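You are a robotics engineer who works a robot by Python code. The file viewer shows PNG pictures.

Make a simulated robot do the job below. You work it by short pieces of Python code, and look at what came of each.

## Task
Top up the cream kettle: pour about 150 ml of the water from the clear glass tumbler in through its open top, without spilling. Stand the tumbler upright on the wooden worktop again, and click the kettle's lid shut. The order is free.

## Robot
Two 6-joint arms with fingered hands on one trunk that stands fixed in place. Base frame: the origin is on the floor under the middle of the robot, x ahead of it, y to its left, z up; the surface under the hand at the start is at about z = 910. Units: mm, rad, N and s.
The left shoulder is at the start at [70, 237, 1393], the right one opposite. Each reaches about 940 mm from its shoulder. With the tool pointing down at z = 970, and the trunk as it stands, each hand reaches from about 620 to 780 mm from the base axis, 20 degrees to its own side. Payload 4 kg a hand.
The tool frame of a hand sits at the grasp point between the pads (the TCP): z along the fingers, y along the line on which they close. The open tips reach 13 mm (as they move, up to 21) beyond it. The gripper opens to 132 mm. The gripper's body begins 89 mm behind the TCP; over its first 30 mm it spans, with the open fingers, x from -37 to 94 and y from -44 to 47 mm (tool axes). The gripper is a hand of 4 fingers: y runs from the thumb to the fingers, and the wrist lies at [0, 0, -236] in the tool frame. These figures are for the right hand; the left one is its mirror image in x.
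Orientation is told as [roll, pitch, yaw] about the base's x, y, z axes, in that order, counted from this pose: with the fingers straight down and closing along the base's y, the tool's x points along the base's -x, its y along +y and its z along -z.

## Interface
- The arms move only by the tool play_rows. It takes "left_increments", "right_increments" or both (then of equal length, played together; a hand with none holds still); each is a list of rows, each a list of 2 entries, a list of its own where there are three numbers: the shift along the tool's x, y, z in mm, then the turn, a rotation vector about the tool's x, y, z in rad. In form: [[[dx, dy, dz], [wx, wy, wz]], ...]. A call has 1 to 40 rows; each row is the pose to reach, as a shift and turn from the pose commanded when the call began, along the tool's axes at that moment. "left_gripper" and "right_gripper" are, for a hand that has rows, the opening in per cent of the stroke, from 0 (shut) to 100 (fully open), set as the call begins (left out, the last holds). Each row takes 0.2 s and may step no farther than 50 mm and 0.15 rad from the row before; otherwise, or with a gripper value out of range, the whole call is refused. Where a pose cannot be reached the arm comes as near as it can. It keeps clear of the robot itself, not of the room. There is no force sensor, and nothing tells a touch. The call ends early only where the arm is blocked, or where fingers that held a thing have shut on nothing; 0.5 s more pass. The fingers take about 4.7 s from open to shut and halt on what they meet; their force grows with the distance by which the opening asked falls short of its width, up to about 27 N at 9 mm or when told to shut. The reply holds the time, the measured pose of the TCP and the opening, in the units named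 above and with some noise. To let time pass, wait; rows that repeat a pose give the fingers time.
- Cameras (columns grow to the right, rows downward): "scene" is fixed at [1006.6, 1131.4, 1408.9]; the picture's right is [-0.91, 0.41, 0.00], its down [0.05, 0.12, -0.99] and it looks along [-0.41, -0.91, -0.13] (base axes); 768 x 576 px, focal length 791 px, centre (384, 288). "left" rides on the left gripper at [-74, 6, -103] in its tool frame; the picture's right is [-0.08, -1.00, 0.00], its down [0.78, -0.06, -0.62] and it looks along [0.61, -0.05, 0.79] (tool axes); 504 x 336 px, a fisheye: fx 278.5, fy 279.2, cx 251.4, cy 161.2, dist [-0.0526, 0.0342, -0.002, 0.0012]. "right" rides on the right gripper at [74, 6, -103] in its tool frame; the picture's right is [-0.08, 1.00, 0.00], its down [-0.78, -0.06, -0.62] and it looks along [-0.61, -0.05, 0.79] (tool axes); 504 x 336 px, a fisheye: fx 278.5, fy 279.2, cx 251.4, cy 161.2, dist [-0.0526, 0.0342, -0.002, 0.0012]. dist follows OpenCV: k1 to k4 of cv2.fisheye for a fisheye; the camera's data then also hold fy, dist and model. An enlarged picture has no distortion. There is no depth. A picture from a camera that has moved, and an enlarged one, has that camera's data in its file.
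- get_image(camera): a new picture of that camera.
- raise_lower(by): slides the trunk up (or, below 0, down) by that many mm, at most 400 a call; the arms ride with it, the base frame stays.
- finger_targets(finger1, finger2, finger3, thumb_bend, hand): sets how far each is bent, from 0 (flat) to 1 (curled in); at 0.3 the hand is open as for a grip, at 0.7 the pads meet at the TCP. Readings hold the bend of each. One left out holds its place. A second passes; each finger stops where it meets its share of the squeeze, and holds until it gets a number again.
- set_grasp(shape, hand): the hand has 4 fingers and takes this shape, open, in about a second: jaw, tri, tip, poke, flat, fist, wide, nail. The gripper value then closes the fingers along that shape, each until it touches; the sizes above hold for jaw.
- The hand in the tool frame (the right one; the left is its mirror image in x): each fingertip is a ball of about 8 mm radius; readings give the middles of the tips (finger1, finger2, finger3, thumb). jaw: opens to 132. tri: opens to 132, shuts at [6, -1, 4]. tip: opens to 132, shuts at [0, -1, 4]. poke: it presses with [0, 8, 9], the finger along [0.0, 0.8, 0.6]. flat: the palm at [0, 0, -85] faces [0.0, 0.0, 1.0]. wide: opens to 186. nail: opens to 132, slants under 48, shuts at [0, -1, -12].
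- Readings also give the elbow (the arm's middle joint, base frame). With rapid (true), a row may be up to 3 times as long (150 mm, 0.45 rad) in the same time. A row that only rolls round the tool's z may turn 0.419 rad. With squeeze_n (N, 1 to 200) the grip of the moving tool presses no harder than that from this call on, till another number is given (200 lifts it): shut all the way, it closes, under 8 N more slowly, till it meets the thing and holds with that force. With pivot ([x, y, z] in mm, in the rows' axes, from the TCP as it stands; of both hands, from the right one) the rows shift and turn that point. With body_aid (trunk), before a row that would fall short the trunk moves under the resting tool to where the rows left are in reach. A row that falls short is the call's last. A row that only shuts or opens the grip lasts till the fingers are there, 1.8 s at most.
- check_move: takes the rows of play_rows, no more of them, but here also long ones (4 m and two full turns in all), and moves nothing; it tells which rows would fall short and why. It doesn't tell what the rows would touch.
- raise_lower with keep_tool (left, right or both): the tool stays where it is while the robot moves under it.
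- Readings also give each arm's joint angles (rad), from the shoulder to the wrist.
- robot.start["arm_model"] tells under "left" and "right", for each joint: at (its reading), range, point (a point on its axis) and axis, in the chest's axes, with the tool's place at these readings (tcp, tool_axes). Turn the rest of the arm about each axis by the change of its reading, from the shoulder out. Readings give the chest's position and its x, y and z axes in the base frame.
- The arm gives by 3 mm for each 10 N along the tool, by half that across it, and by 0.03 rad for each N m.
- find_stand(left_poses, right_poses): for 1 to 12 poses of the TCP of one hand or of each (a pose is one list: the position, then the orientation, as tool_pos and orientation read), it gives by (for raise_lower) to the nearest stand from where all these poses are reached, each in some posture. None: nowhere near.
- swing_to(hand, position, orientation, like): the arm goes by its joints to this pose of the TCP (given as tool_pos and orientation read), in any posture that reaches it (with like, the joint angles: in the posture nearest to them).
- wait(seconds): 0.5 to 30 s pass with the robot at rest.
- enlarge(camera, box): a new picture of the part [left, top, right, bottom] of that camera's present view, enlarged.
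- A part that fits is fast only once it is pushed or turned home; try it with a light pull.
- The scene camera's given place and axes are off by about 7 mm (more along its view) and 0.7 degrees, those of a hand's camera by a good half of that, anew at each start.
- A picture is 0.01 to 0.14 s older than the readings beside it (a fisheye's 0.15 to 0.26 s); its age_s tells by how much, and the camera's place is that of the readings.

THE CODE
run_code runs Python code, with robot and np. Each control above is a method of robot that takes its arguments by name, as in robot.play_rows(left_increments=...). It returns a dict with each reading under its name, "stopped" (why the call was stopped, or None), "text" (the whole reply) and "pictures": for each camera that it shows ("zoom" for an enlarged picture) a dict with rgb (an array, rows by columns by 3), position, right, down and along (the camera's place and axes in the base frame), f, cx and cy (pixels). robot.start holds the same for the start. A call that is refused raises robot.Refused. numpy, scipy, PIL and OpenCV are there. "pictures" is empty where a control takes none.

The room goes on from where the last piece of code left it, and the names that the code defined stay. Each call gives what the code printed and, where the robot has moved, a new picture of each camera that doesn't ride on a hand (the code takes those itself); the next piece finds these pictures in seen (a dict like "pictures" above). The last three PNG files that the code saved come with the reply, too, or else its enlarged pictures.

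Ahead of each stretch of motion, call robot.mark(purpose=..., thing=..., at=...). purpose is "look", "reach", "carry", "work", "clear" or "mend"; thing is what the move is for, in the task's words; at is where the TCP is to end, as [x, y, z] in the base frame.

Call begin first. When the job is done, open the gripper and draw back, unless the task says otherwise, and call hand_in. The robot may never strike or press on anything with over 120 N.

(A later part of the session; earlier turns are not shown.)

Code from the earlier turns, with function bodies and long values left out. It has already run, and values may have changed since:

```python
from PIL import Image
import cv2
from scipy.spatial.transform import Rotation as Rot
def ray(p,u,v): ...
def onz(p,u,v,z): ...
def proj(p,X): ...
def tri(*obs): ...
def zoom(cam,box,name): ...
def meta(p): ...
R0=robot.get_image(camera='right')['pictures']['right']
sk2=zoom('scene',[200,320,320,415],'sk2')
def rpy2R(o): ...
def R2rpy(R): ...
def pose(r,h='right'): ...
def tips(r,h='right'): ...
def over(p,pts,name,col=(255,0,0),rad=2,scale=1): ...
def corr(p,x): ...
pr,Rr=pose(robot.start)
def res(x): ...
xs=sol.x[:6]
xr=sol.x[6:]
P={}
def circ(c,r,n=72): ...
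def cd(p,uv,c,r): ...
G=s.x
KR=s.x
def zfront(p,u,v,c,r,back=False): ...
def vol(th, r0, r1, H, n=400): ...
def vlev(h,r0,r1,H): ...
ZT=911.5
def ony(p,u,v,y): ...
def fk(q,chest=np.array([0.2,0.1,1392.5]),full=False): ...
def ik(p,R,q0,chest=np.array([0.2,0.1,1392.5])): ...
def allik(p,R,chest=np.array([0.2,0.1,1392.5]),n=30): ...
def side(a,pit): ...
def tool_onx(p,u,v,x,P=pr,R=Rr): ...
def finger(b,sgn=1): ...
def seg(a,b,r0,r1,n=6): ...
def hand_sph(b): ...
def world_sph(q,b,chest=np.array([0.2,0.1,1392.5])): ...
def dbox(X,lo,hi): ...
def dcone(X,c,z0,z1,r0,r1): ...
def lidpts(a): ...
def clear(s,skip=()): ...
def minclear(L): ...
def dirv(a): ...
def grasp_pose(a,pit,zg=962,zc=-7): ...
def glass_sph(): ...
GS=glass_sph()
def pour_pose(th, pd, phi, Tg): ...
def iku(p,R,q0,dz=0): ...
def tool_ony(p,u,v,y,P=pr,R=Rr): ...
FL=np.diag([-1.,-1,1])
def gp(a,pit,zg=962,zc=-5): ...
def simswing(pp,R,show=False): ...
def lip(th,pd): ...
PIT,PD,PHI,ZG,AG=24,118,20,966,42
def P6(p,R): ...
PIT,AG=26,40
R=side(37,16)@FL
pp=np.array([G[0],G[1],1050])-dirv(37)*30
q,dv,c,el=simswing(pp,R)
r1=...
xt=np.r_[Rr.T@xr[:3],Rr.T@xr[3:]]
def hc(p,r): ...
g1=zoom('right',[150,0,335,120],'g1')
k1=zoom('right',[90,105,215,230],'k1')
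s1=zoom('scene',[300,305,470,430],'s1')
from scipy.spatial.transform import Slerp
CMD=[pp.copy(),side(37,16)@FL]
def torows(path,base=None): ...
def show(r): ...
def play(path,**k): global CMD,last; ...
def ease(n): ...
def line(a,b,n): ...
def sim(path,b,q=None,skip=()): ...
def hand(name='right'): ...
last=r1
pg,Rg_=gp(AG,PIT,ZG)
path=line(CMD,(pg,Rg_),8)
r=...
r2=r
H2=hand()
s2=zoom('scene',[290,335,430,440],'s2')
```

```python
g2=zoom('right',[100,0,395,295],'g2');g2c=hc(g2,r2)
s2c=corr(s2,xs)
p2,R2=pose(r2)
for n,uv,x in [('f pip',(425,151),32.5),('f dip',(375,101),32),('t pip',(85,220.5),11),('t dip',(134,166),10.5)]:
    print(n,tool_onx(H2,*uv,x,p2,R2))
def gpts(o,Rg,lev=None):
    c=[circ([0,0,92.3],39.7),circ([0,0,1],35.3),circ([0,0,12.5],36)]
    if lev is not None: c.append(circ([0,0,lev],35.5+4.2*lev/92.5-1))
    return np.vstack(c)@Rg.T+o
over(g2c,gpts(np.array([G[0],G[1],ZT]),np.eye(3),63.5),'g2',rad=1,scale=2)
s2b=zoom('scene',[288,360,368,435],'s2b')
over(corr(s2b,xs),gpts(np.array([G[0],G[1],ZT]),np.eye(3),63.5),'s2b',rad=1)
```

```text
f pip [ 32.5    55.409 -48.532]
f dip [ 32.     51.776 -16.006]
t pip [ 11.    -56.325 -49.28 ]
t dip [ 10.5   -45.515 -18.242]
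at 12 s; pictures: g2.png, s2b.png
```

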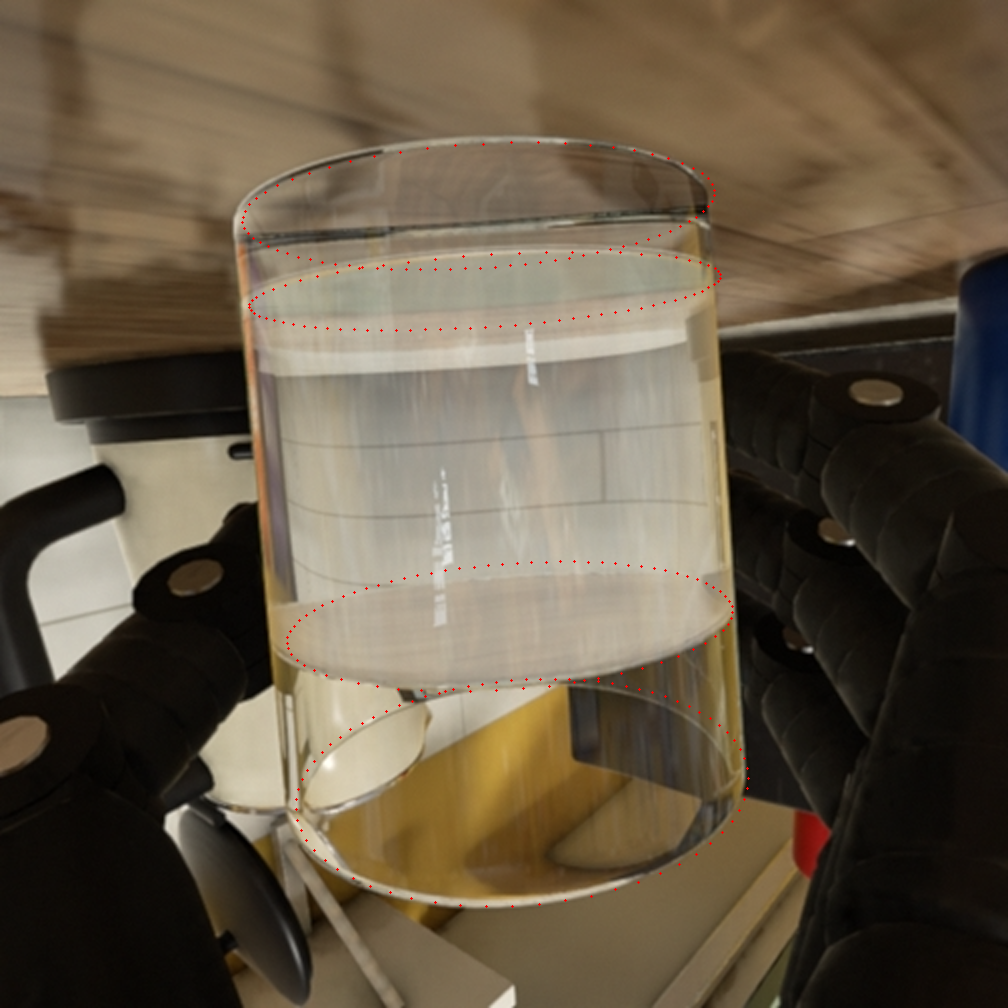

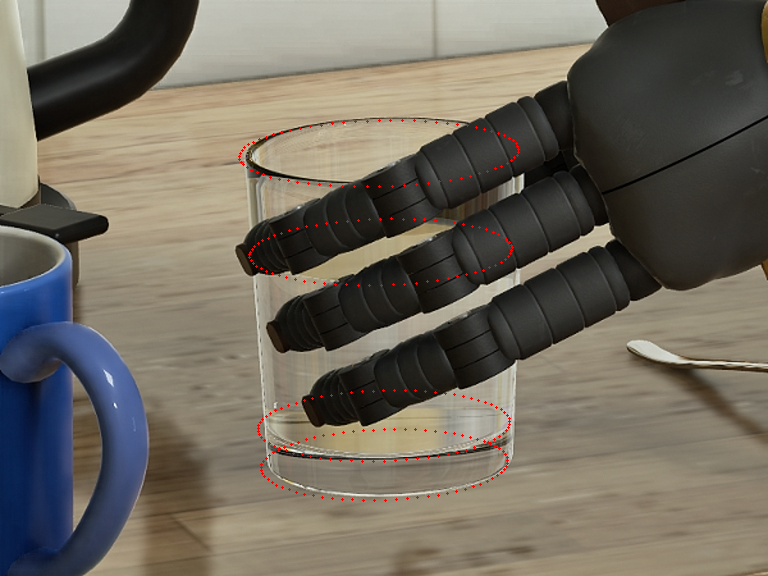

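```python
_finger=finger
def finger(b,sgn=1):
    if b=='g': return np.array([[30,-90],[57,-49],[53,-16],[42,5.]]) if sgn>0 else np.array([[-30,-90],[-57,-49],[-47,-18],[-44,3.]])
    return _finger(b,sgn)
G2=np.array([431.7,-470.0,ZT])
Rz0=Rot.from_rotvec([0,0,-np.radians(AG)]).as_matrix()
Tg=(Rz0.T@(p2-G2),Rz0.T@R2);print(Tg)
GRASP=(pg.copy(),Rg_.copy())
def glass_of(p,R): Rg=R@Tg[1].T;return p-Rg@Tg[0],Rg
def simg(path,skip=('glass',)):
    L=[]
    for p,R in path:
        o,Rg=glass_of(p,R);g=GS.copy();g[:,:3]=g[:,:3]@Rg.T+o;L.append(clear(g,skip))
    print('glass',minclear(L))
def smooth(t): t=np.clip(t,0,1);return t*t*(3-2*t)
def carry(t,TH=22):
    pe,Re,oe,Rge=pour_pose(TH,PD,PHI,Tg)
    c0=G2+[0,0,50];c3=oe+Rge@[0,0,50]
    c1=c0+[4,-6,110];c2=c3+[-45,55,-25]
    c=(1-t)**3*c0+3*(1-t)**2*t*c1+3*(1-t)*t*t*c2+t**3*c3
    a=AG+(PD-PHI-AG)*np.clip((t-.08)/.92,0,1)**1.3
    Rg=Rot.from_rotvec(np.cross([0,0,1],dirv(a+PHI))*np.radians(TH*np.clip((t-.7)/.3,0,1)**2)).as_matrix()@Rot.from_rotvec([0,0,-np.radians(a)]).as_matrix()
    o=c-Rg@[0,0,50];return o+Rg@Tg[0],Rg@Tg[1]
path=[carry(t) for t in ease(24)]
Q=sim(path,'g',skip=('glass',));simg(path);print(Q[::3])
print(robot.check_move(right_increments=torows(path))['text'])
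q=Q[-1]
for th in (22,38,45,52,62,70,75,78):
    p,R,o,Rg=pour_pose(th,PD,PHI,Tg);q,e=iku(p,R,q)
    g=GS.copy();g[:,:3]=g[:,:3]@Rg.T+o;c=clear(world_sph(q,'g'));cg=clear(g)
    print(th,q,lip(th,PD),'hand',c['kettle'],c['lid'],c['mw'],c['shelf'],'glass',cg['kettle'],cg['lid'])
full=path+[pour_pose(th,PD,PHI,Tg)[:2] for th in range(26,79,4)]
print(robot.check_move(right_increments=torows(full))['text'])
```

```text
(array([ 4.288,  0.335, 52.2  ]), array([[-0.436, -0.001,  0.9  ],
       [-0.002,  1.   , -0.   ],
       [-0.9  , -0.002, -0.436]]))
qmin [-0.528  0.506  0.     1.378 -0.618 -1.903 -0.492] qmax [ 0.724  0.669  0.     2.244 -0.312 -1.012 -0.27 ] dq [0.096 0.033 0.    0.088 0.05  0.075 0.039]
{'top': 10, 'mug': 69, 'mw': 47, 'kettle': 41, 'lid': 48, 'shelf': 165, 'cupb': 172, 'wall': 265, 'spoon': 36, 'tap': 173}
glass {'top': 2, 'mug': 87, 'mw': 73, 'kettle': 18, 'lid': 48, 'shelf': 198, 'cupb': 272, 'wall': 253, 'spoon': 64, 'tap': 477}
[[-0.526  0.506  0.     2.127 -0.618 -1.012 -0.272]
 [-0.527  0.573  0.     2.181 -0.563 -1.078 -0.27 ]
 [-0.452  0.647  0.     2.239 -0.476 -1.251 -0.285]
 [-0.256  0.668  0.     2.219 -0.402 -1.473 -0.343]
 [ 0.02   0.613  0.     2.074 -0.427 -1.648 -0.438]
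 [ 0.296  0.535  0.     1.83  -0.543 -1.739 -0.492]
 [ 0.54   0.533  0.     1.58  -0.497 -1.834 -0.428]
 [ 0.694  0.569  0.     1.413 -0.355 -1.894 -0.316]]
every row is in reach
right fingertips at the last pose, as now bent (base frame): [[631.0, -644.0, 1163.0], [626.0, -660.0, 1178.0], [618.0, -676.0, 1193.0], [544.0, -645.0, 1169.0]]
22 [ 0.724  0.581  0.     1.378 -0.312 -1.903 -0.284] [ 562.973 -691.151 1201.033] hand 41 52 47 165 glass 19 49
38 [ 0.706  0.74   0.     1.381  0.121 -1.902 -0.124] [ 555.461 -705.278 1177.922] hand 26 45 56 134 glass 12 39
45 [ 0.696  0.805  0.     1.37   0.305 -1.878 -0.058] [ 554.565 -706.964 1169.922] hand 24 42 57 124 glass 12 38
52 [ 0.682  0.871  0.     1.351  0.488 -1.838 -0.002] [ 553.669 -708.649 1162.922] hand 22 37 60 113 glass 12 36
62 [ 0.657  0.963  0.     1.307  0.741 -1.761  0.053] [ 552.644 -710.576 1155.691] hand 22 29 65 79 glass 13 33
70 [ 0.633  1.028  0.     1.261  0.934 -1.691  0.072] [ 552.644 -710.576 1150.768] hand 24 22 69 49 glass 14 31
75 [ 0.618  1.064  0.     1.225  1.05  -1.648  0.071] [ 552.644 -710.576 1148.636] hand 25 16 72 31 glass 16 30
78 [ 0.611  1.084  0.     1.201  1.118 -1.624  0.065] [ 552.644 -710.576 1148.208] hand 26 13 74 20 glass 17 29
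every row is in reach
right fingertips at the last pose, as now bent (base frame): [[620.0, -664.0, 1188.0], [613.0, -685.0, 1183.0], [603.0, -705.0, 1177.0], [539.0, -653.0, 1157.0]]
at 12 s; pictures: scene
```

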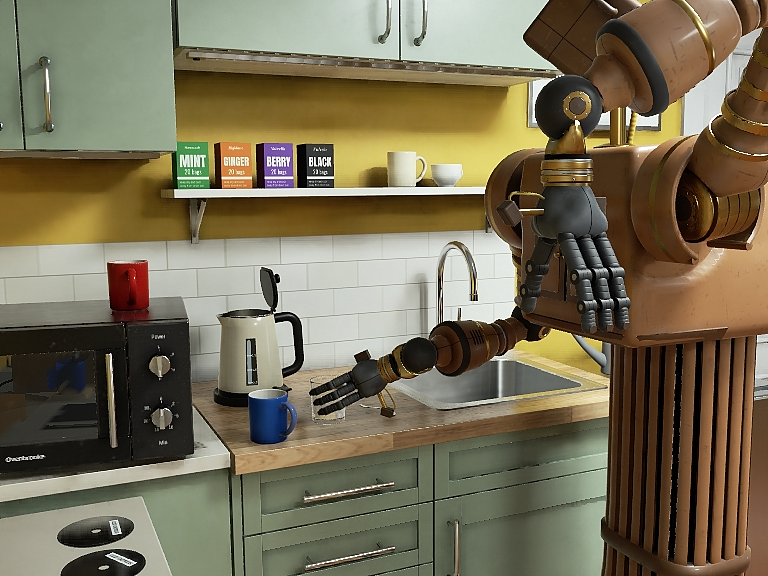

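```python
robot.mark(purpose='carry',thing='clear glass tumbler',at=[float(v) for v in path[-1][0]])
r3=play(path)
H3=hand()
o,Rg=glass_of(*pose(r3))
g3=zoom('right',[100,0,395,295],'g3');g3c=hc(g3,r3)
over(g3c,np.vstack([gpts(o,Rg),circ(KR[:3],KR[3])]),'g3',rad=1,scale=2)
s3=zoom('scene',[160,230,320,350],'s3')
over(corr(s3,xs),np.vstack([gpts(o,Rg),circ(KR[:3],KR[3])]),'s3',rad=1)
```

```text
t 16.9 stopped None pos [ 586.1 -652.  1175.7] err [-0.805 -2.065 -1.111] [0.001 0.001 0.001] open 64.7 bend [0.51, 0.51, 0.53, 0.5] 
 tips [[23.4, 39.8, 4.7], [0.1, 40.9, 4.6], [-23.2, 37.3, 5.4], [0.1, -43.8, 3.0]] 
 q [0.719, 0.586, 0.0, 1.384, -0.304, -1.906, -0.283] chest [1.4, -0.5, 1392.8]
at 18 s; pictures: scene, right.png, g3.png, s3.png
```

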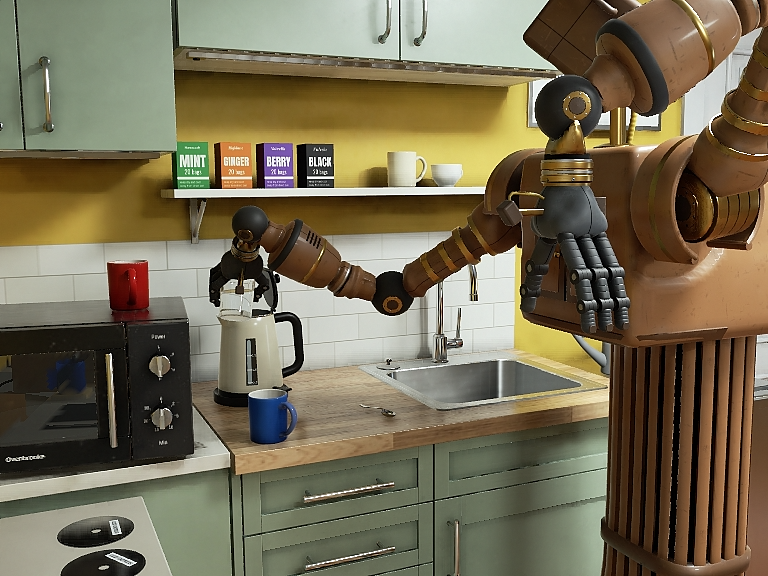

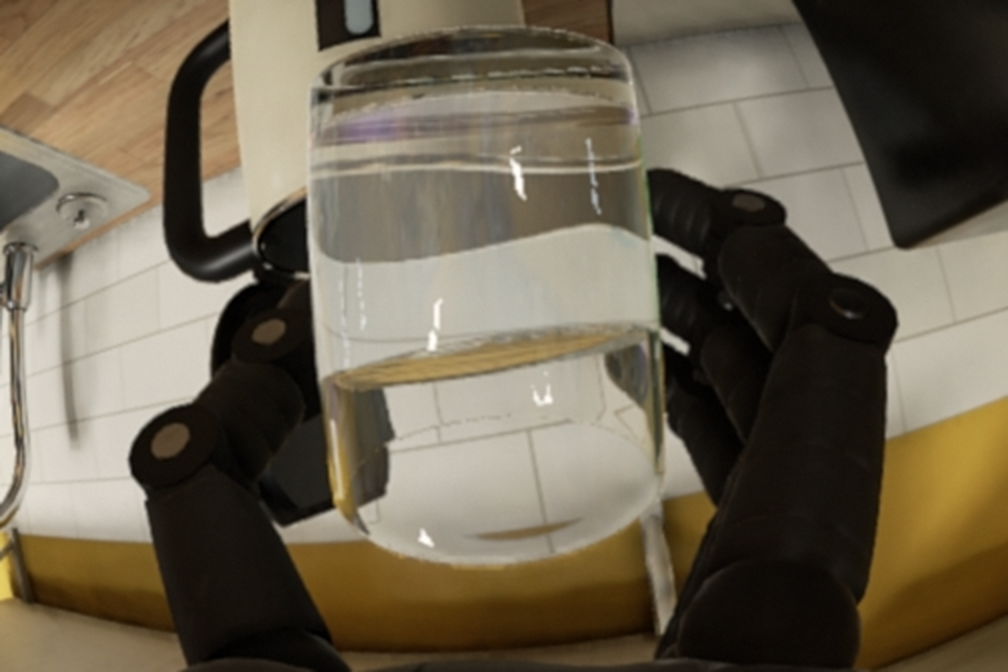

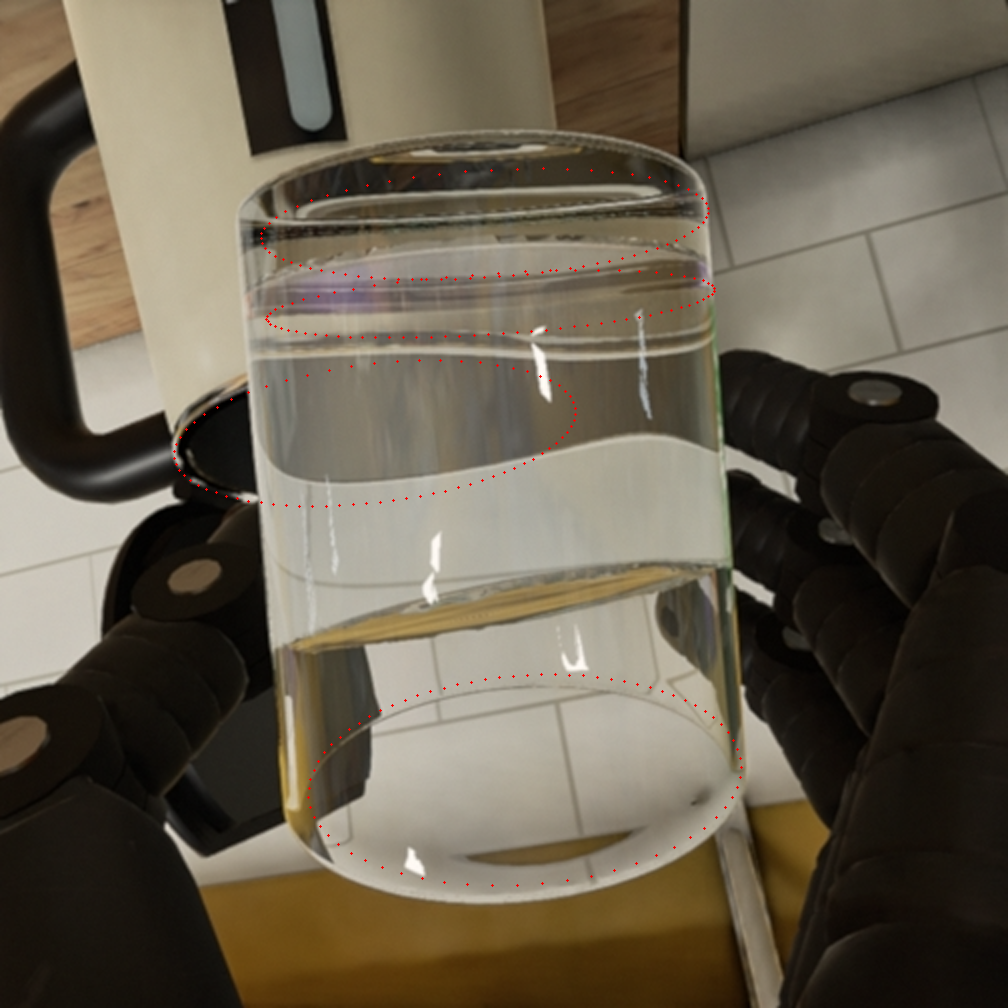

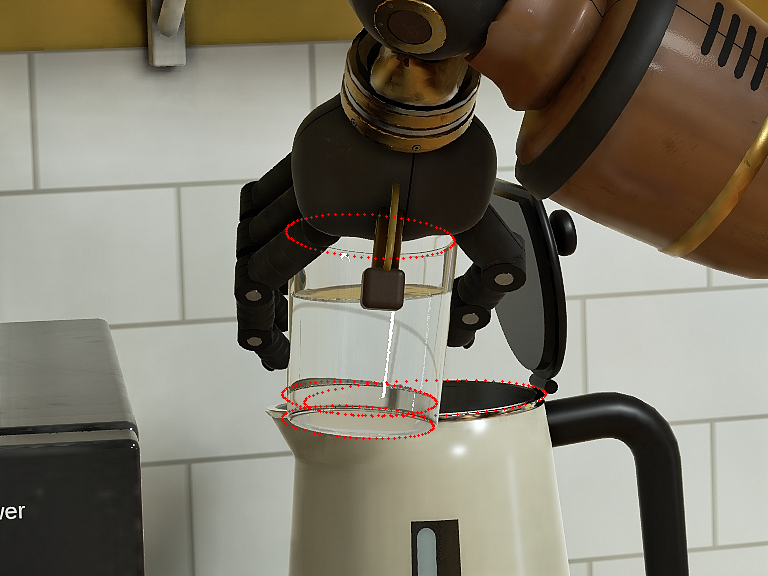

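```python
rr_=robot.get_image(camera='right');print(rr_['text'])
def camtool(p):
    M=np.stack([p['right'],p['down'],p['along']],1);M0=Rr.T@np.stack([R0['right'],R0['down'],R0['along']],1)
    U,_,Vt=np.linalg.svd(M@M0.T);R=U@Vt;return p['position']-R@[74,6,-103],R
for nm,p,r in (('r1',g1,r1),('r2',g2,r2),('r3',g3,r3),('now',rr_['pictures']['right'],r3)):
    a,b=camtool(p);print(nm,a,a-pose(r)[0],Rot.from_matrix(b@pose(r)[1].T).as_rotvec())
print(CMD[0])
a=cv2.resize(g2['rgb'],None,fx=2,fy=2,interpolation=cv2.INTER_CUBIC);b=cv2.resize(g3['rgb'],None,fx=2,fy=2,interpolation=cv2.INTER_CUBIC)
e=cv2.Canny(cv2.GaussianBlur(a,(0,0),1.5),20,50);b2=b.copy();b2[e>0]=(255,0,0);Image.fromarray(b2).save('cmp.png')
```

```text
taken
r1 [ 407.981 -449.855 1050.446] [0.281 1.345 0.746] [-0.    -0.002 -0.001]
r2 [ 437.752 -472.363  963.263] [ 2.552  0.137 -0.437] [-0.    -0.002 -0.   ]
r3 [ 587.107 -647.82  1175.808] [1.007 4.18  0.108] [-0.003 -0.001  0.002]
now [ 587.534 -648.219 1175.48 ] [ 1.434  3.781 -0.22 ] [-0.002 -0.     0.002]
[ 586.905 -649.935 1176.811]
at 19 s; pictures: cmp.png
```

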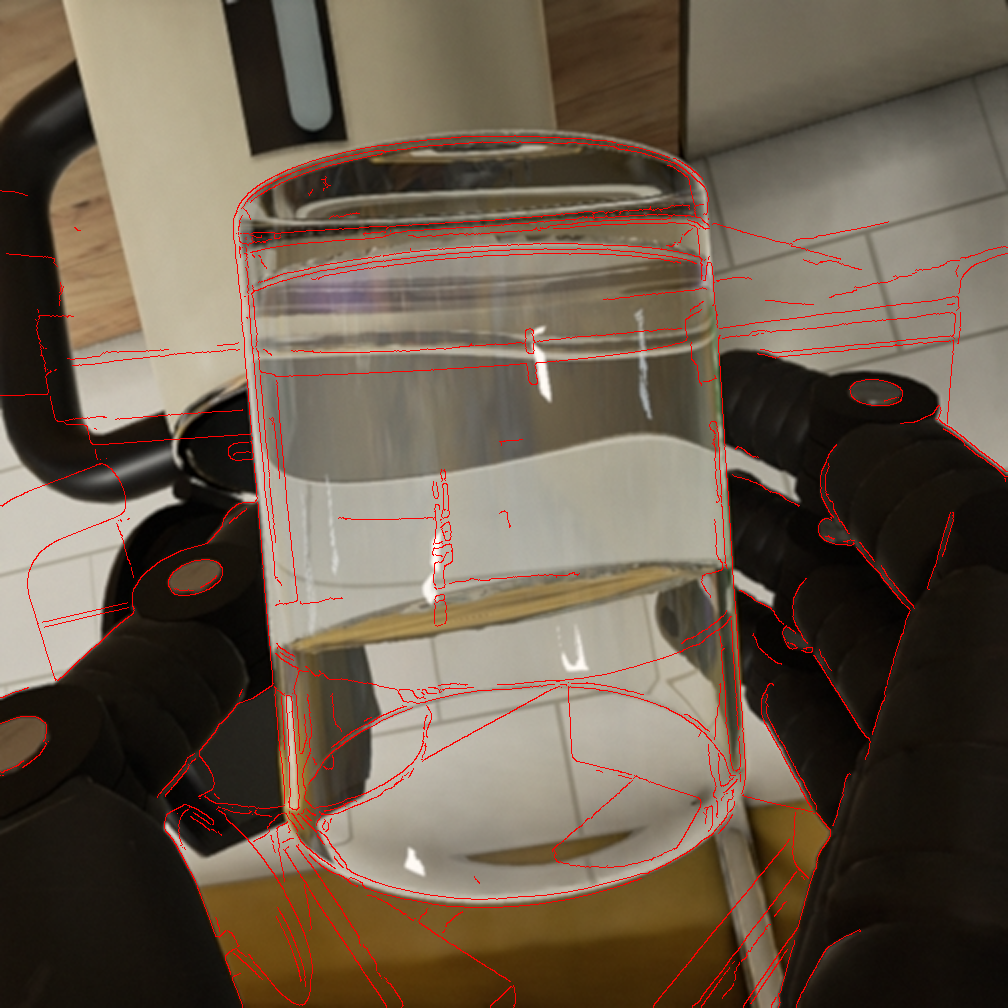

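```python
pc,Rc2=camtool(g2);Tg=(Rz0.T@((pc+p2)/2-G2),Rz0.T@Rc2);print(Tg)
r0i,r1i,Hi=33.65,37.3,80.4;V0=vlev(51.4,r0i,r1i,Hi);print(V0)
def volh(th,h,n=300):
    z=(np.arange(n)+.5)/n*Hi; r=r0i+(r1i-r0i)*z/Hi
    x0=r1i-(Hi-z)/np.tan(th)-h/np.sin(th); q=np.clip(x0/r,-1,1)
    return (r*r*(np.arccos(q)-q*np.sqrt(1-q*q))).sum()*Hi/n/1000
TM=72
from scipy.interpolate import PchipInterpolator
prof=PchipInterpolator([0,.2,.6,1.0,1.4,1.8,3.0,4.6,6.0,6.4],[22,22.7,26.5,32,37,40.5,48.5,60,70.5,TM])
ths=prof(np.arange(1,33)*.2);print(ths)
back=TM-(TM-14)*ease(13)
def simflow(k,h0,hold):
    tt=np.r_[0,np.arange(1,33)*.2,6.4+hold,6.4+hold+np.arange(1,14)*.2];aa=np.r_[22,ths,TM,back];V=V0;qm=0
    hs=np.linspace(0,14,15)
    for t in np.arange(0,tt[-1],.02):
        th=np.radians(np.interp(t,tt,aa));h=np.interp(V,[volh(th,x,80) for x in hs],hs)
        Qf=k*max(h-h0,0)**2/np.sqrt(np.sin(th));V-=Qf*.02;qm=max(qm,Qf)
    return round(V0-V),round(qm)
for k,h0 in ((20,0),(.57,0),(.57,1.5),(.3,1)): print(k,h0,[simflow(k,h0,h) for h in (.6,1.2,2.5)])
```

```text
(array([ 5.222,  1.207, 51.981]), array([[-0.434, -0.   ,  0.901],
       [-0.001,  1.   , -0.   ],
       [-0.901, -0.001, -0.434]]))
195.81747983399578
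[22.7   24.281 26.5   29.157 32.    34.64  37.    38.878 40.5   41.976 43.337 44.626 45.887 47.163 48.5   49.891 51.3   52.724 54.162 55.611 57.069
 58.532 60.    61.545 63.196 64.879 66.524 68.057 69.406 70.5   71.34  72.   ]
20 0 [(160, 40), (160, 40), (160, 40)]
0.57 0 [(143, 40), (147, 40), (152, 40)]
0.57 1.5 [(136, 41), (140, 41), (145, 41)]
0.3 1 [(127, 39), (132, 39), (140, 39)]
at 19 s; pictures: none, as the robot has not moved
```

```python
import time
TM=72.5
prof=PchipInterpolator([0,.2,.6,1.0,1.4,1.8,3.0,4.6,6.0,6.4],[22,22.7,26.5,32,37,40.5,48.5,60.2,71,TM])
ths=np.r_[prof(np.arange(1,33)*.2),TM,TM]
back=TM-(TM-14)*ease(13)
pathA=[pour_pose(t,PD,PHI,Tg)[:2] for t in ths];pathB=[pour_pose(t,PD,PHI,Tg)[:2] for t in back]
robot.mark(purpose='work',thing='water from the clear glass tumbler into the cream kettle',at=[float(v) for v in pathA[-1][0]])
r4=play(pathA)
s4=robot.enlarge(camera='scene',box=[190,255,300,340])['pictures']['zoom']
h4=robot.get_image(camera='right')['pictures']['right']
if not r4['stopped']:
    robot.mark(purpose='work',thing='water from the clear glass tumbler into the cream kettle',at=[float(v) for v in pathB[-1][0]])
    r5=play(pathB)
Image.fromarray(s4['rgb']).save('s4.png');Image.fromarray(h4['rgb']).resize((1008,672),Image.LANCZOS).save('h4.png')
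g5=zoom('right',[100,0,395,295],'g5');Image.fromarray(g5['rgb']).resize((1008,1008),Image.BICUBIC).save('g5.png')
```

```text
t 25.6 stopped None pos [ 577.1 -668.5 1169.7] err [-1.136  0.165 -0.254] [ 0.003  0.002 -0.001] open 64.7 bend [0.51, 0.51, 0.53, 0.5] 
 tips [[23.4, 39.8, 4.7], [0.1, 40.9, 4.6], [-23.2, 37.3, 5.4], [0.1, -43.8, 3.0]] 
 q [0.625, 1.045, 0.0, 1.244, 0.988, -1.669, 0.075] chest [1.1, -0.1, 1392.8]
t 28.7 stopped None pos [ 589.  -646.3 1179.8] err [-1.05   0.147 -0.055] [ 0.002  0.002 -0.001] open 64.7 bend [0.51, 0.51, 0.53, 0.5] 
 tips [[23.4, 39.8, 4.7], [0.1, 40.9, 4.6], [-23.2, 37.3, 5.4], [0.1, -43.8, 3.0]] 
 q [0.723, 0.51, 0.0, 1.358, -0.515, -1.868, -0.346] chest [-1.2, -0.2, 1392.6]
at 29 s; pictures: scene, s4.png, h4.png, g5.png
```

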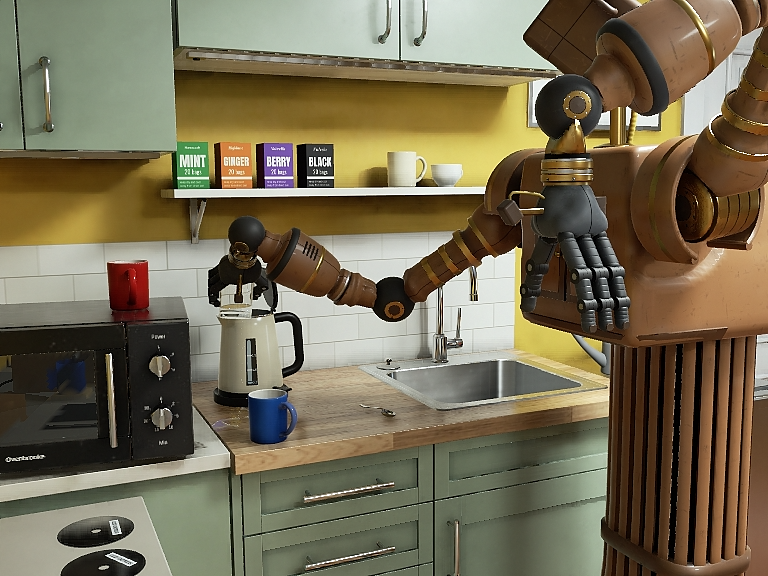

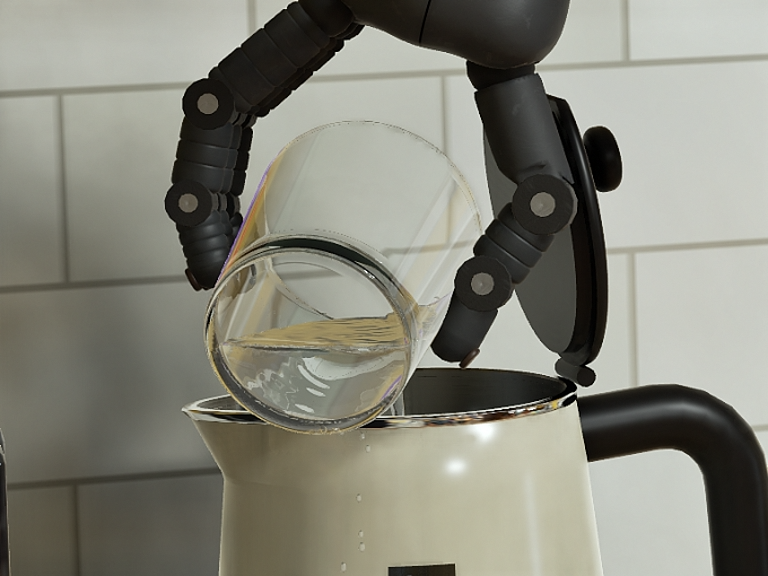

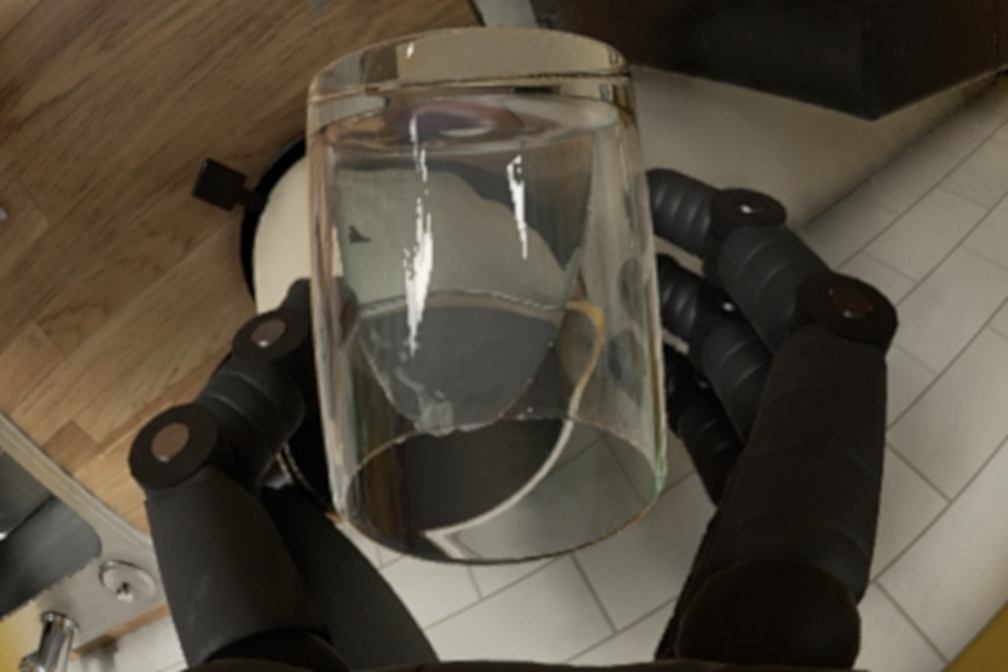

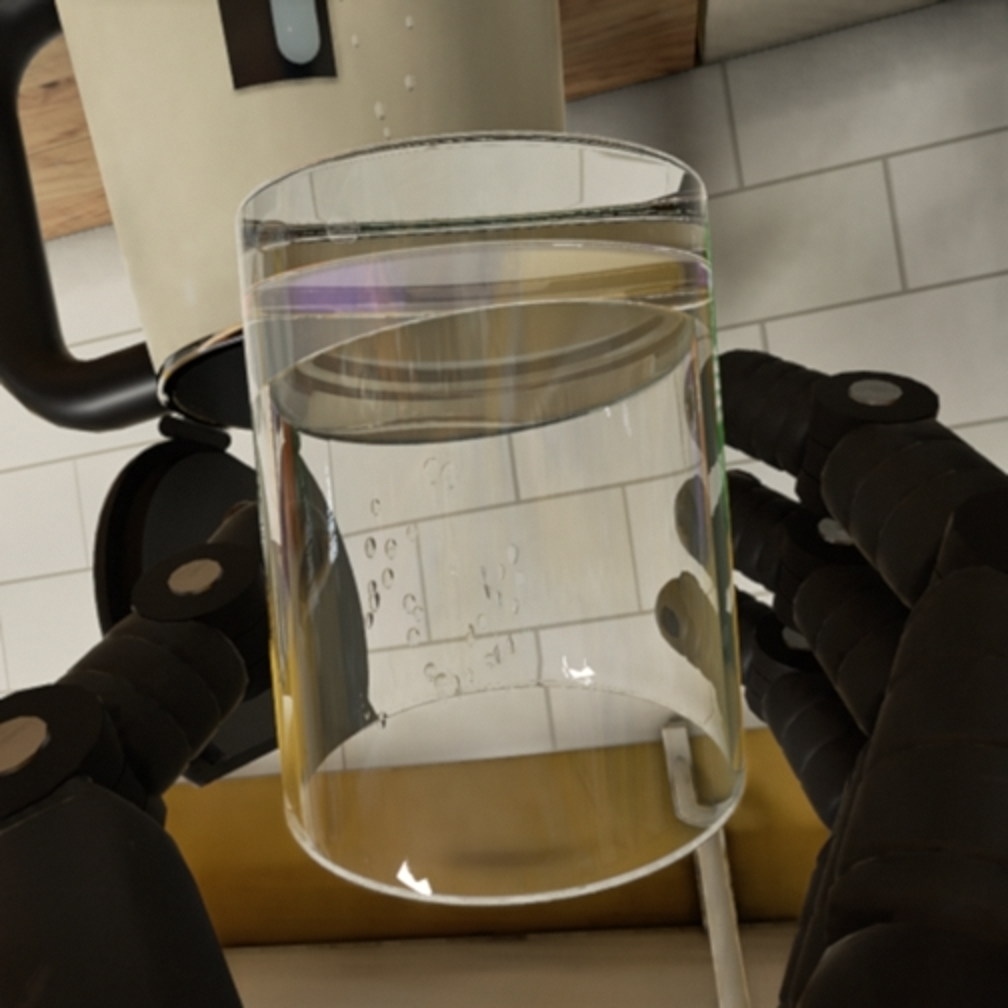

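```python
w5=zoom('scene',[190,375,300,455],'w5')
s5=zoom('scene',[195,275,285,345],'s5')
o,Rg=glass_of(*camtool(g5));g5c=hc(g5,r5)
def level_pts(o,Rg,h):
    t=np.linspace(0,2*np.pi,72,endpoint=False);n=Rg.T@[0,0,1];out=[]
    for a in t:
        z=h
        for _ in range(3):
            r=r0i+(r1i-r0i)*z/Hi;z=h-(n[0]*r*np.cos(a)+n[1]*r*np.sin(a))/n[2]
        out.append([r*np.cos(a),r*np.sin(a),z+12.1])
    return np.array(out)@Rg.T+o
over(g5c,np.vstack([gpts(o,Rg),level_pts(o,Rg,14)]),'g5',rad=1,scale=2)
print([(h,round(vlev(h,r0i,r1i,Hi),1)) for h in range(10,20)])
```

```text
[(10, 36.1), (11, 39.7), (12, 43.4), (13, 47.1), (14, 50.7), (15, 54.4), (16, 58.2), (17, 61.9), (18, 65.6), (19, 69.3)]
at 29 s; pictures: w5.png, s5.png, g5.png
```

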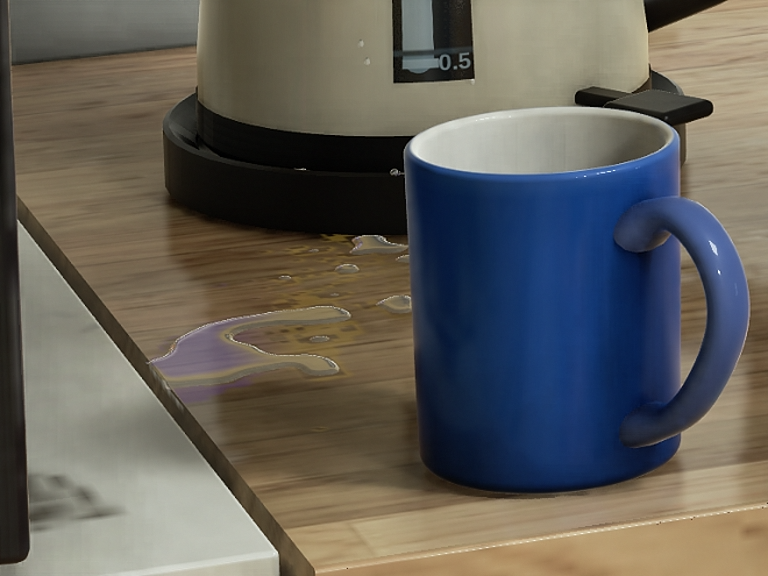

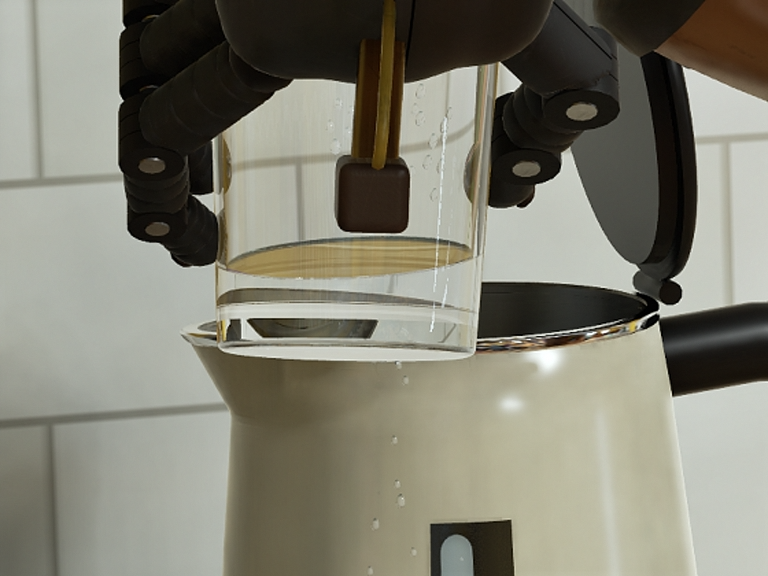

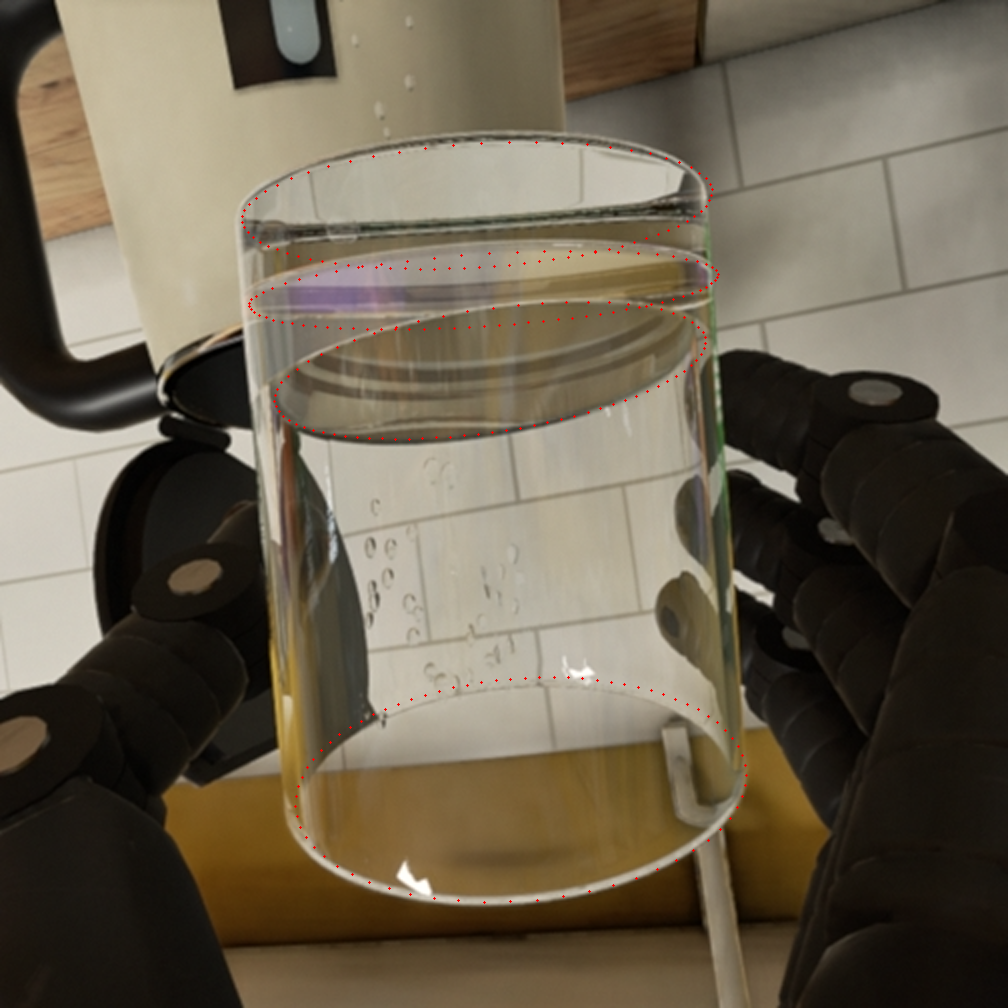

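```python
sk5=robot.enlarge(camera='scene',box=[200,320,320,415])['pictures']['zoom']
def gam(a): return (255*(a/255.)**.6).astype(np.uint8)
cmp_=np.hstack([gam(p['rgb'][280:410,285:385]) for p in (sk2,sk5)])
Image.fromarray(cmp_).resize((1400,910),Image.BICUBIC).save('cmp.png')
w6=robot.enlarge(camera='scene',box=[202,398,262,443])['pictures']['zoom'];w6c=corr(w6,xs)
Image.fromarray(w6['rgb']).save('w6.png')
xx,yy=np.meshgrid(np.arange(700,540,-.25),np.arange(-680,-430,.25))
uv=proj(w6c,np.stack([xx.ravel(),yy.ravel(),np.full(xx.size,ZT+1)],1)).astype(np.float32)
top=cv2.remap(w6['rgb'],uv[:,0].reshape(xx.shape),uv[:,1].reshape(xx.shape),cv2.INTER_CUBIC)
Image.fromarray(top).save('top.png')
```

```text
at 29 s; pictures: cmp.png, w6.png, top.png
```

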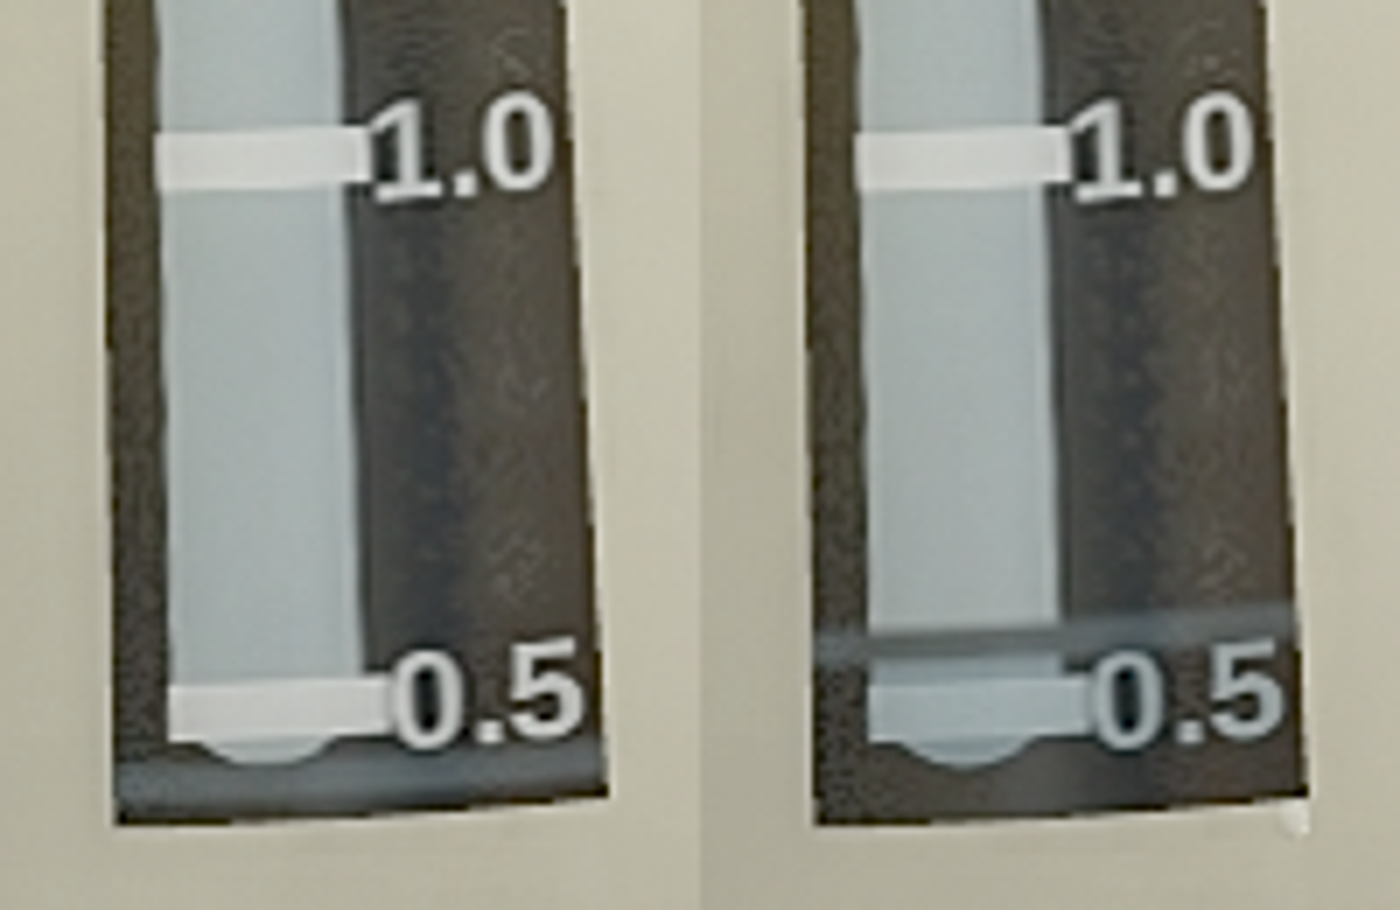

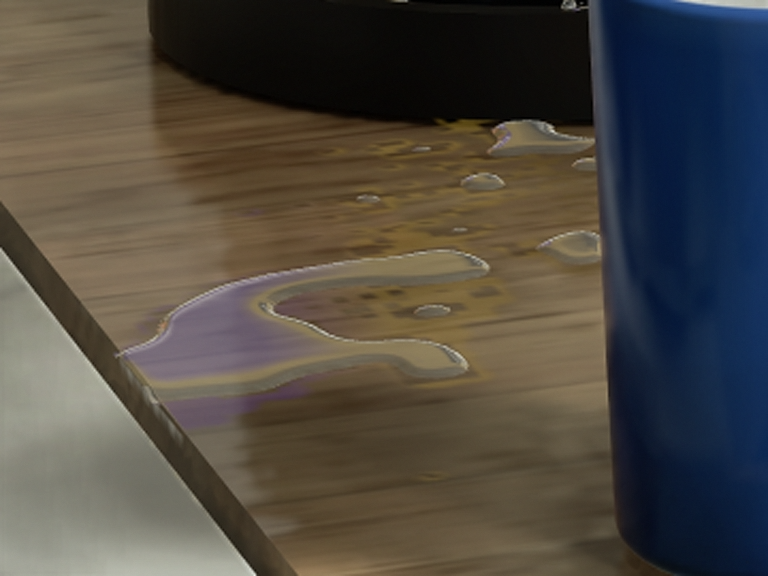

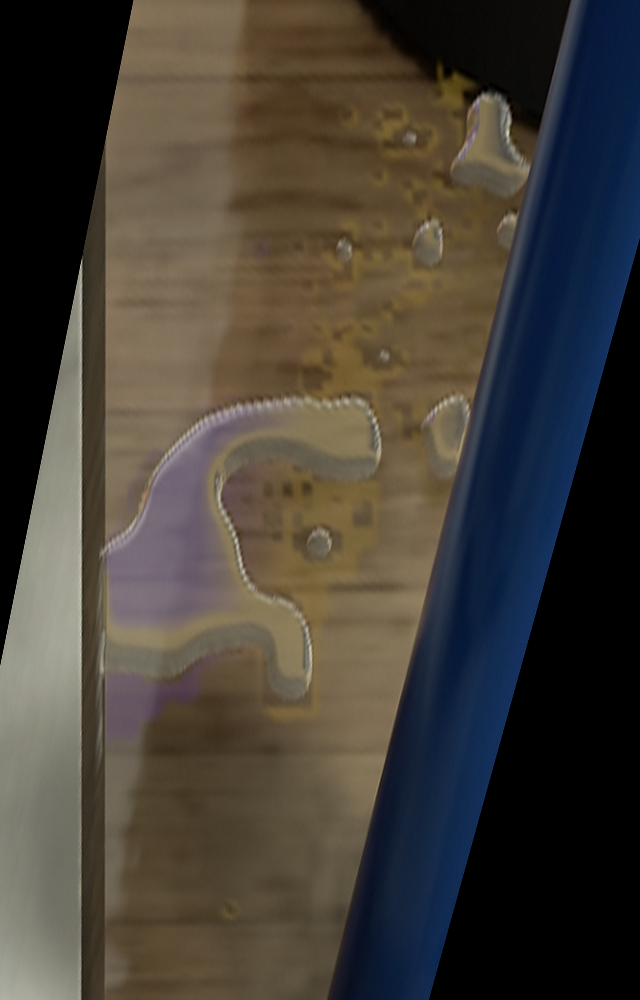

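```python
for p in (sk2,sk5):
    a=p['rgb'].astype(float)
    pr_=(a[360:402,303:308,2]).mean(1);print(np.round(pr_).astype(int))
a=sk2['rgb'].astype(float)[:,314:326,0].mean(1)
for lo,hi in ((205,226),(292,313),(371,388)):
    w=a[lo:hi]>(a[lo:hi].max()+a[lo])/2;print(np.arange(lo,hi)[w].mean())
s4c=corr(s4,xs);o4,Rg4=glass_of(*camtool(h4))
dl=Rg4.T@[0,0,-1];dl[2]=0;dl/=np.linalg.norm(dl)
under=np.array([o4+Rg4@(dl*(35.5+4.2*z/92.5)+[0,0,z]) for z in (92.5,72.5,52.5,32.5,0)]);print(under,np.degrees(np.arccos(Rg4[2,2])))
im=cv2.resize(s4['rgb'][280:470,250:500],None,fx=4,fy=4,interpolation=cv2.INTER_CUBIC)
for u,v in proj(s4c,np.vstack([under,under[0]-[0,0,20],under[0]-[0,0,30]])): cv2.circle(im,(int((u-250)*4),int((v-280)*4)),3,(255,0,0),-1)
Image.fromarray(im).save('a.png')
def pp2(th,pd,phi,L):
    d=dirv(pd);Rz=Rot.from_rotvec([0,0,-np.radians(pd-phi)]).as_matrix()
    Rt=Rot.from_rotvec(np.cross([0,0,1],d)*np.radians(th)).as_matrix()
    o=L-Rt@(d*39+[0,0,92.5]);Rg=Rt@Rz
    return o+Rg@Tg[0],Rg@Tg[1],o,Rg
out=[]
for pd in (110,120,130,140,150,160):
  for phi in (10,20,30,40):
    q=np.array([0.6,1.05,0,1.25,1.,-1.67,.1])
    for s_ in (55,65,75):
      for lat in (0,10):
        d=dirv(pd);L=np.array([KR[0],KR[1],KR[2]+12+s_*.17])-d*(60-s_)+dirv(pd-90)*lat
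        p,R,o,Rg=pp2(78,pd,phi,L);q,e=iku(p,R,q)
        g=GS.copy();g[:,:3]=g[:,:3]@Rg.T+o;c=clear(world_sph(q,'g'));cg=clear(g)
        if e<1 and c['lid']>=7 and c['shelf']>=12 and cg['lid']>=8 and q[1]<1.35: print(pd,phi,s_,lat,q.round(2),'ket',c['kettle'],'lid',c['lid'],'mw',c['mw'],'shelf',c['shelf'],'glass',cg['kettle'],cg['lid'])
```

```text
[ 19  19  19  20  21  21  20  19  20  21  21  21  21  20  22  21  19  21  19  20  20  17  20  20  22  13  24  18  22  42  48  56  55  56  37  20  14
   1 117 127 118 117]
[ 20  20  18  19  20  19  22  20  20  29  40  52  50  51  42  29  18  20  19  21  17  20  16  16  21  18  16  19  22  22  15  23  17  22  17  20  16
   2 112 121 112 111]
215.5
302.5
381.0
[[ 553.774 -709.473 1148.659]
 [ 562.853 -692.408 1143.445]
 [ 571.932 -675.343 1138.231]
 [ 581.011 -658.278 1133.016]
 [ 595.765 -630.548 1124.543]] 72.30358313272481
130 20 55 0 [ 0.58  1.11  0.    1.21  1.07 -1.57  0.26] ket 19 lid 8 mw 78 shelf 19 glass 11 23
130 20 55 10 [ 0.64  1.07  0.    1.16  1.01 -1.59  0.22] ket 19 lid 11 mw 72 shelf 12 glass 12 31
140 20 55 0 [ 0.6   1.08  0.    1.22  0.97 -1.57  0.44] ket 19 lid 11 mw 78 shelf 28 glass 11 30
140 20 55 10 [ 0.66  1.04  0.    1.16  0.92 -1.58  0.39] ket 19 lid 15 mw 75 shelf 20 glass 12 36
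140 20 65 0 [ 0.57  1.11  0.    1.23  1.01 -1.56  0.43] ket 21 lid 9 mw 87 shelf 21 glass 11 22
140 20 65 10 [ 0.63  1.07  0.    1.17  0.95 -1.57  0.39] ket 21 lid 12 mw 85 shelf 14 glass 12 28
150 20 55 0 [ 0.63  1.04  0.    1.22  0.86 -1.59  0.6 ] ket 19 lid 17 mw 82 shelf 36 glass 11 36
150 20 55 10 [ 0.68  1.02  0.    1.16  0.82 -1.59  0.55] ket 19 lid 20 mw 83 shelf 27 glass 11 41
150 20 65 0 [ 0.6   1.08  0.    1.23  0.9  -1.58  0.6 ] ket 21 lid 12 mw 93 shelf 31 glass 11 28
150 20 65 10 [ 0.65  1.05  0.    1.18  0.86 -1.58  0.56] ket 21 lid 15 mw 93 shelf 22 glass 11 33
150 20 75 0 [ 0.56  1.11  0.    1.25  0.94 -1.56  0.61] ket 23 lid 10 mw 103 shelf 25 glass 12 19
150 20 75 10 [ 0.62  1.08  0.    1.19  0.9  -1.57  0.57] ket 23 lid 12 mw 103 shelf 17 glass 11 24
150 30 55 0 [ 0.43  1.14  0.    1.39  0.89 -1.4   0.68] ket 13 lid 8 mw 82 shelf 65 glass 11 36
150 30 55 10 [ 0.48  1.11  0.    1.34  0.86 -1.41  0.64] ket 13 lid 9 mw 82 shelf 57 glass 11 41
160 20 55 0 [ 0.67  1.    0.    1.2   0.74 -1.61  0.74] ket 19 lid 23 mw 92 shelf 42 glass 10 43
160 20 55 10 [ 0.71  0.98  0.    1.15  0.71 -1.61  0.7 ] ket 19 lid 25 mw 95 shelf 33 glass 8 47
160 20 65 0 [ 0.63  1.04  0.    1.23  0.78 -1.61  0.76] ket 21 lid 17 mw 101 shelf 38 glass 10 34
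160 20 65 10 [ 0.68  1.02  0.    1.17  0.75 -1.6   0.72] ket 21 lid 19 mw 104 shelf 29 glass 8 37
160 20 75 0 [ 0.59  1.08  0.    1.25  0.83 -1.59  0.78] ket 23 lid 13 mw 111 shelf 35 glass 10 24
160 20 75 10 [ 0.64  1.06  0.    1.2   0.8  -1.59  0.73] ket 23 lid 14 mw 114 shelf 25 glass 9 28
160 30 55 0 [ 0.51  1.06  0.    1.37  0.72 -1.48  0.81] ket 13 lid 17 mw 90 shelf 73 glass 10 43
160 30 55 10 [ 0.54  1.05  0.    1.32  0.7  -1.48  0.77] ket 13 lid 16 mw 93 shelf 65 glass 8 47
160 30 65 0 [ 0.46  1.11  0.    1.39  0.77 -1.46  0.84] ket 15 lid 10 mw 100 shelf 70 glass 10 34
160 30 65 10 [ 0.5   1.09  0.    1.34  0.75 -1.46  0.8 ] ket 15 lid 9 mw 102 shelf 61 glass 8 37
160 40 55 0 [ 0.35  1.13  0.    1.5   0.66 -1.34  0.9 ] ket 8 lid 8 mw 88 shelf 103 glass 10 43
160 40 55 10 [ 0.38  1.11  0.    1.46  0.65 -1.34  0.86] ket 8 lid 9 mw 91 shelf 94 glass 8 47
at 29 s; pictures: a.png
```

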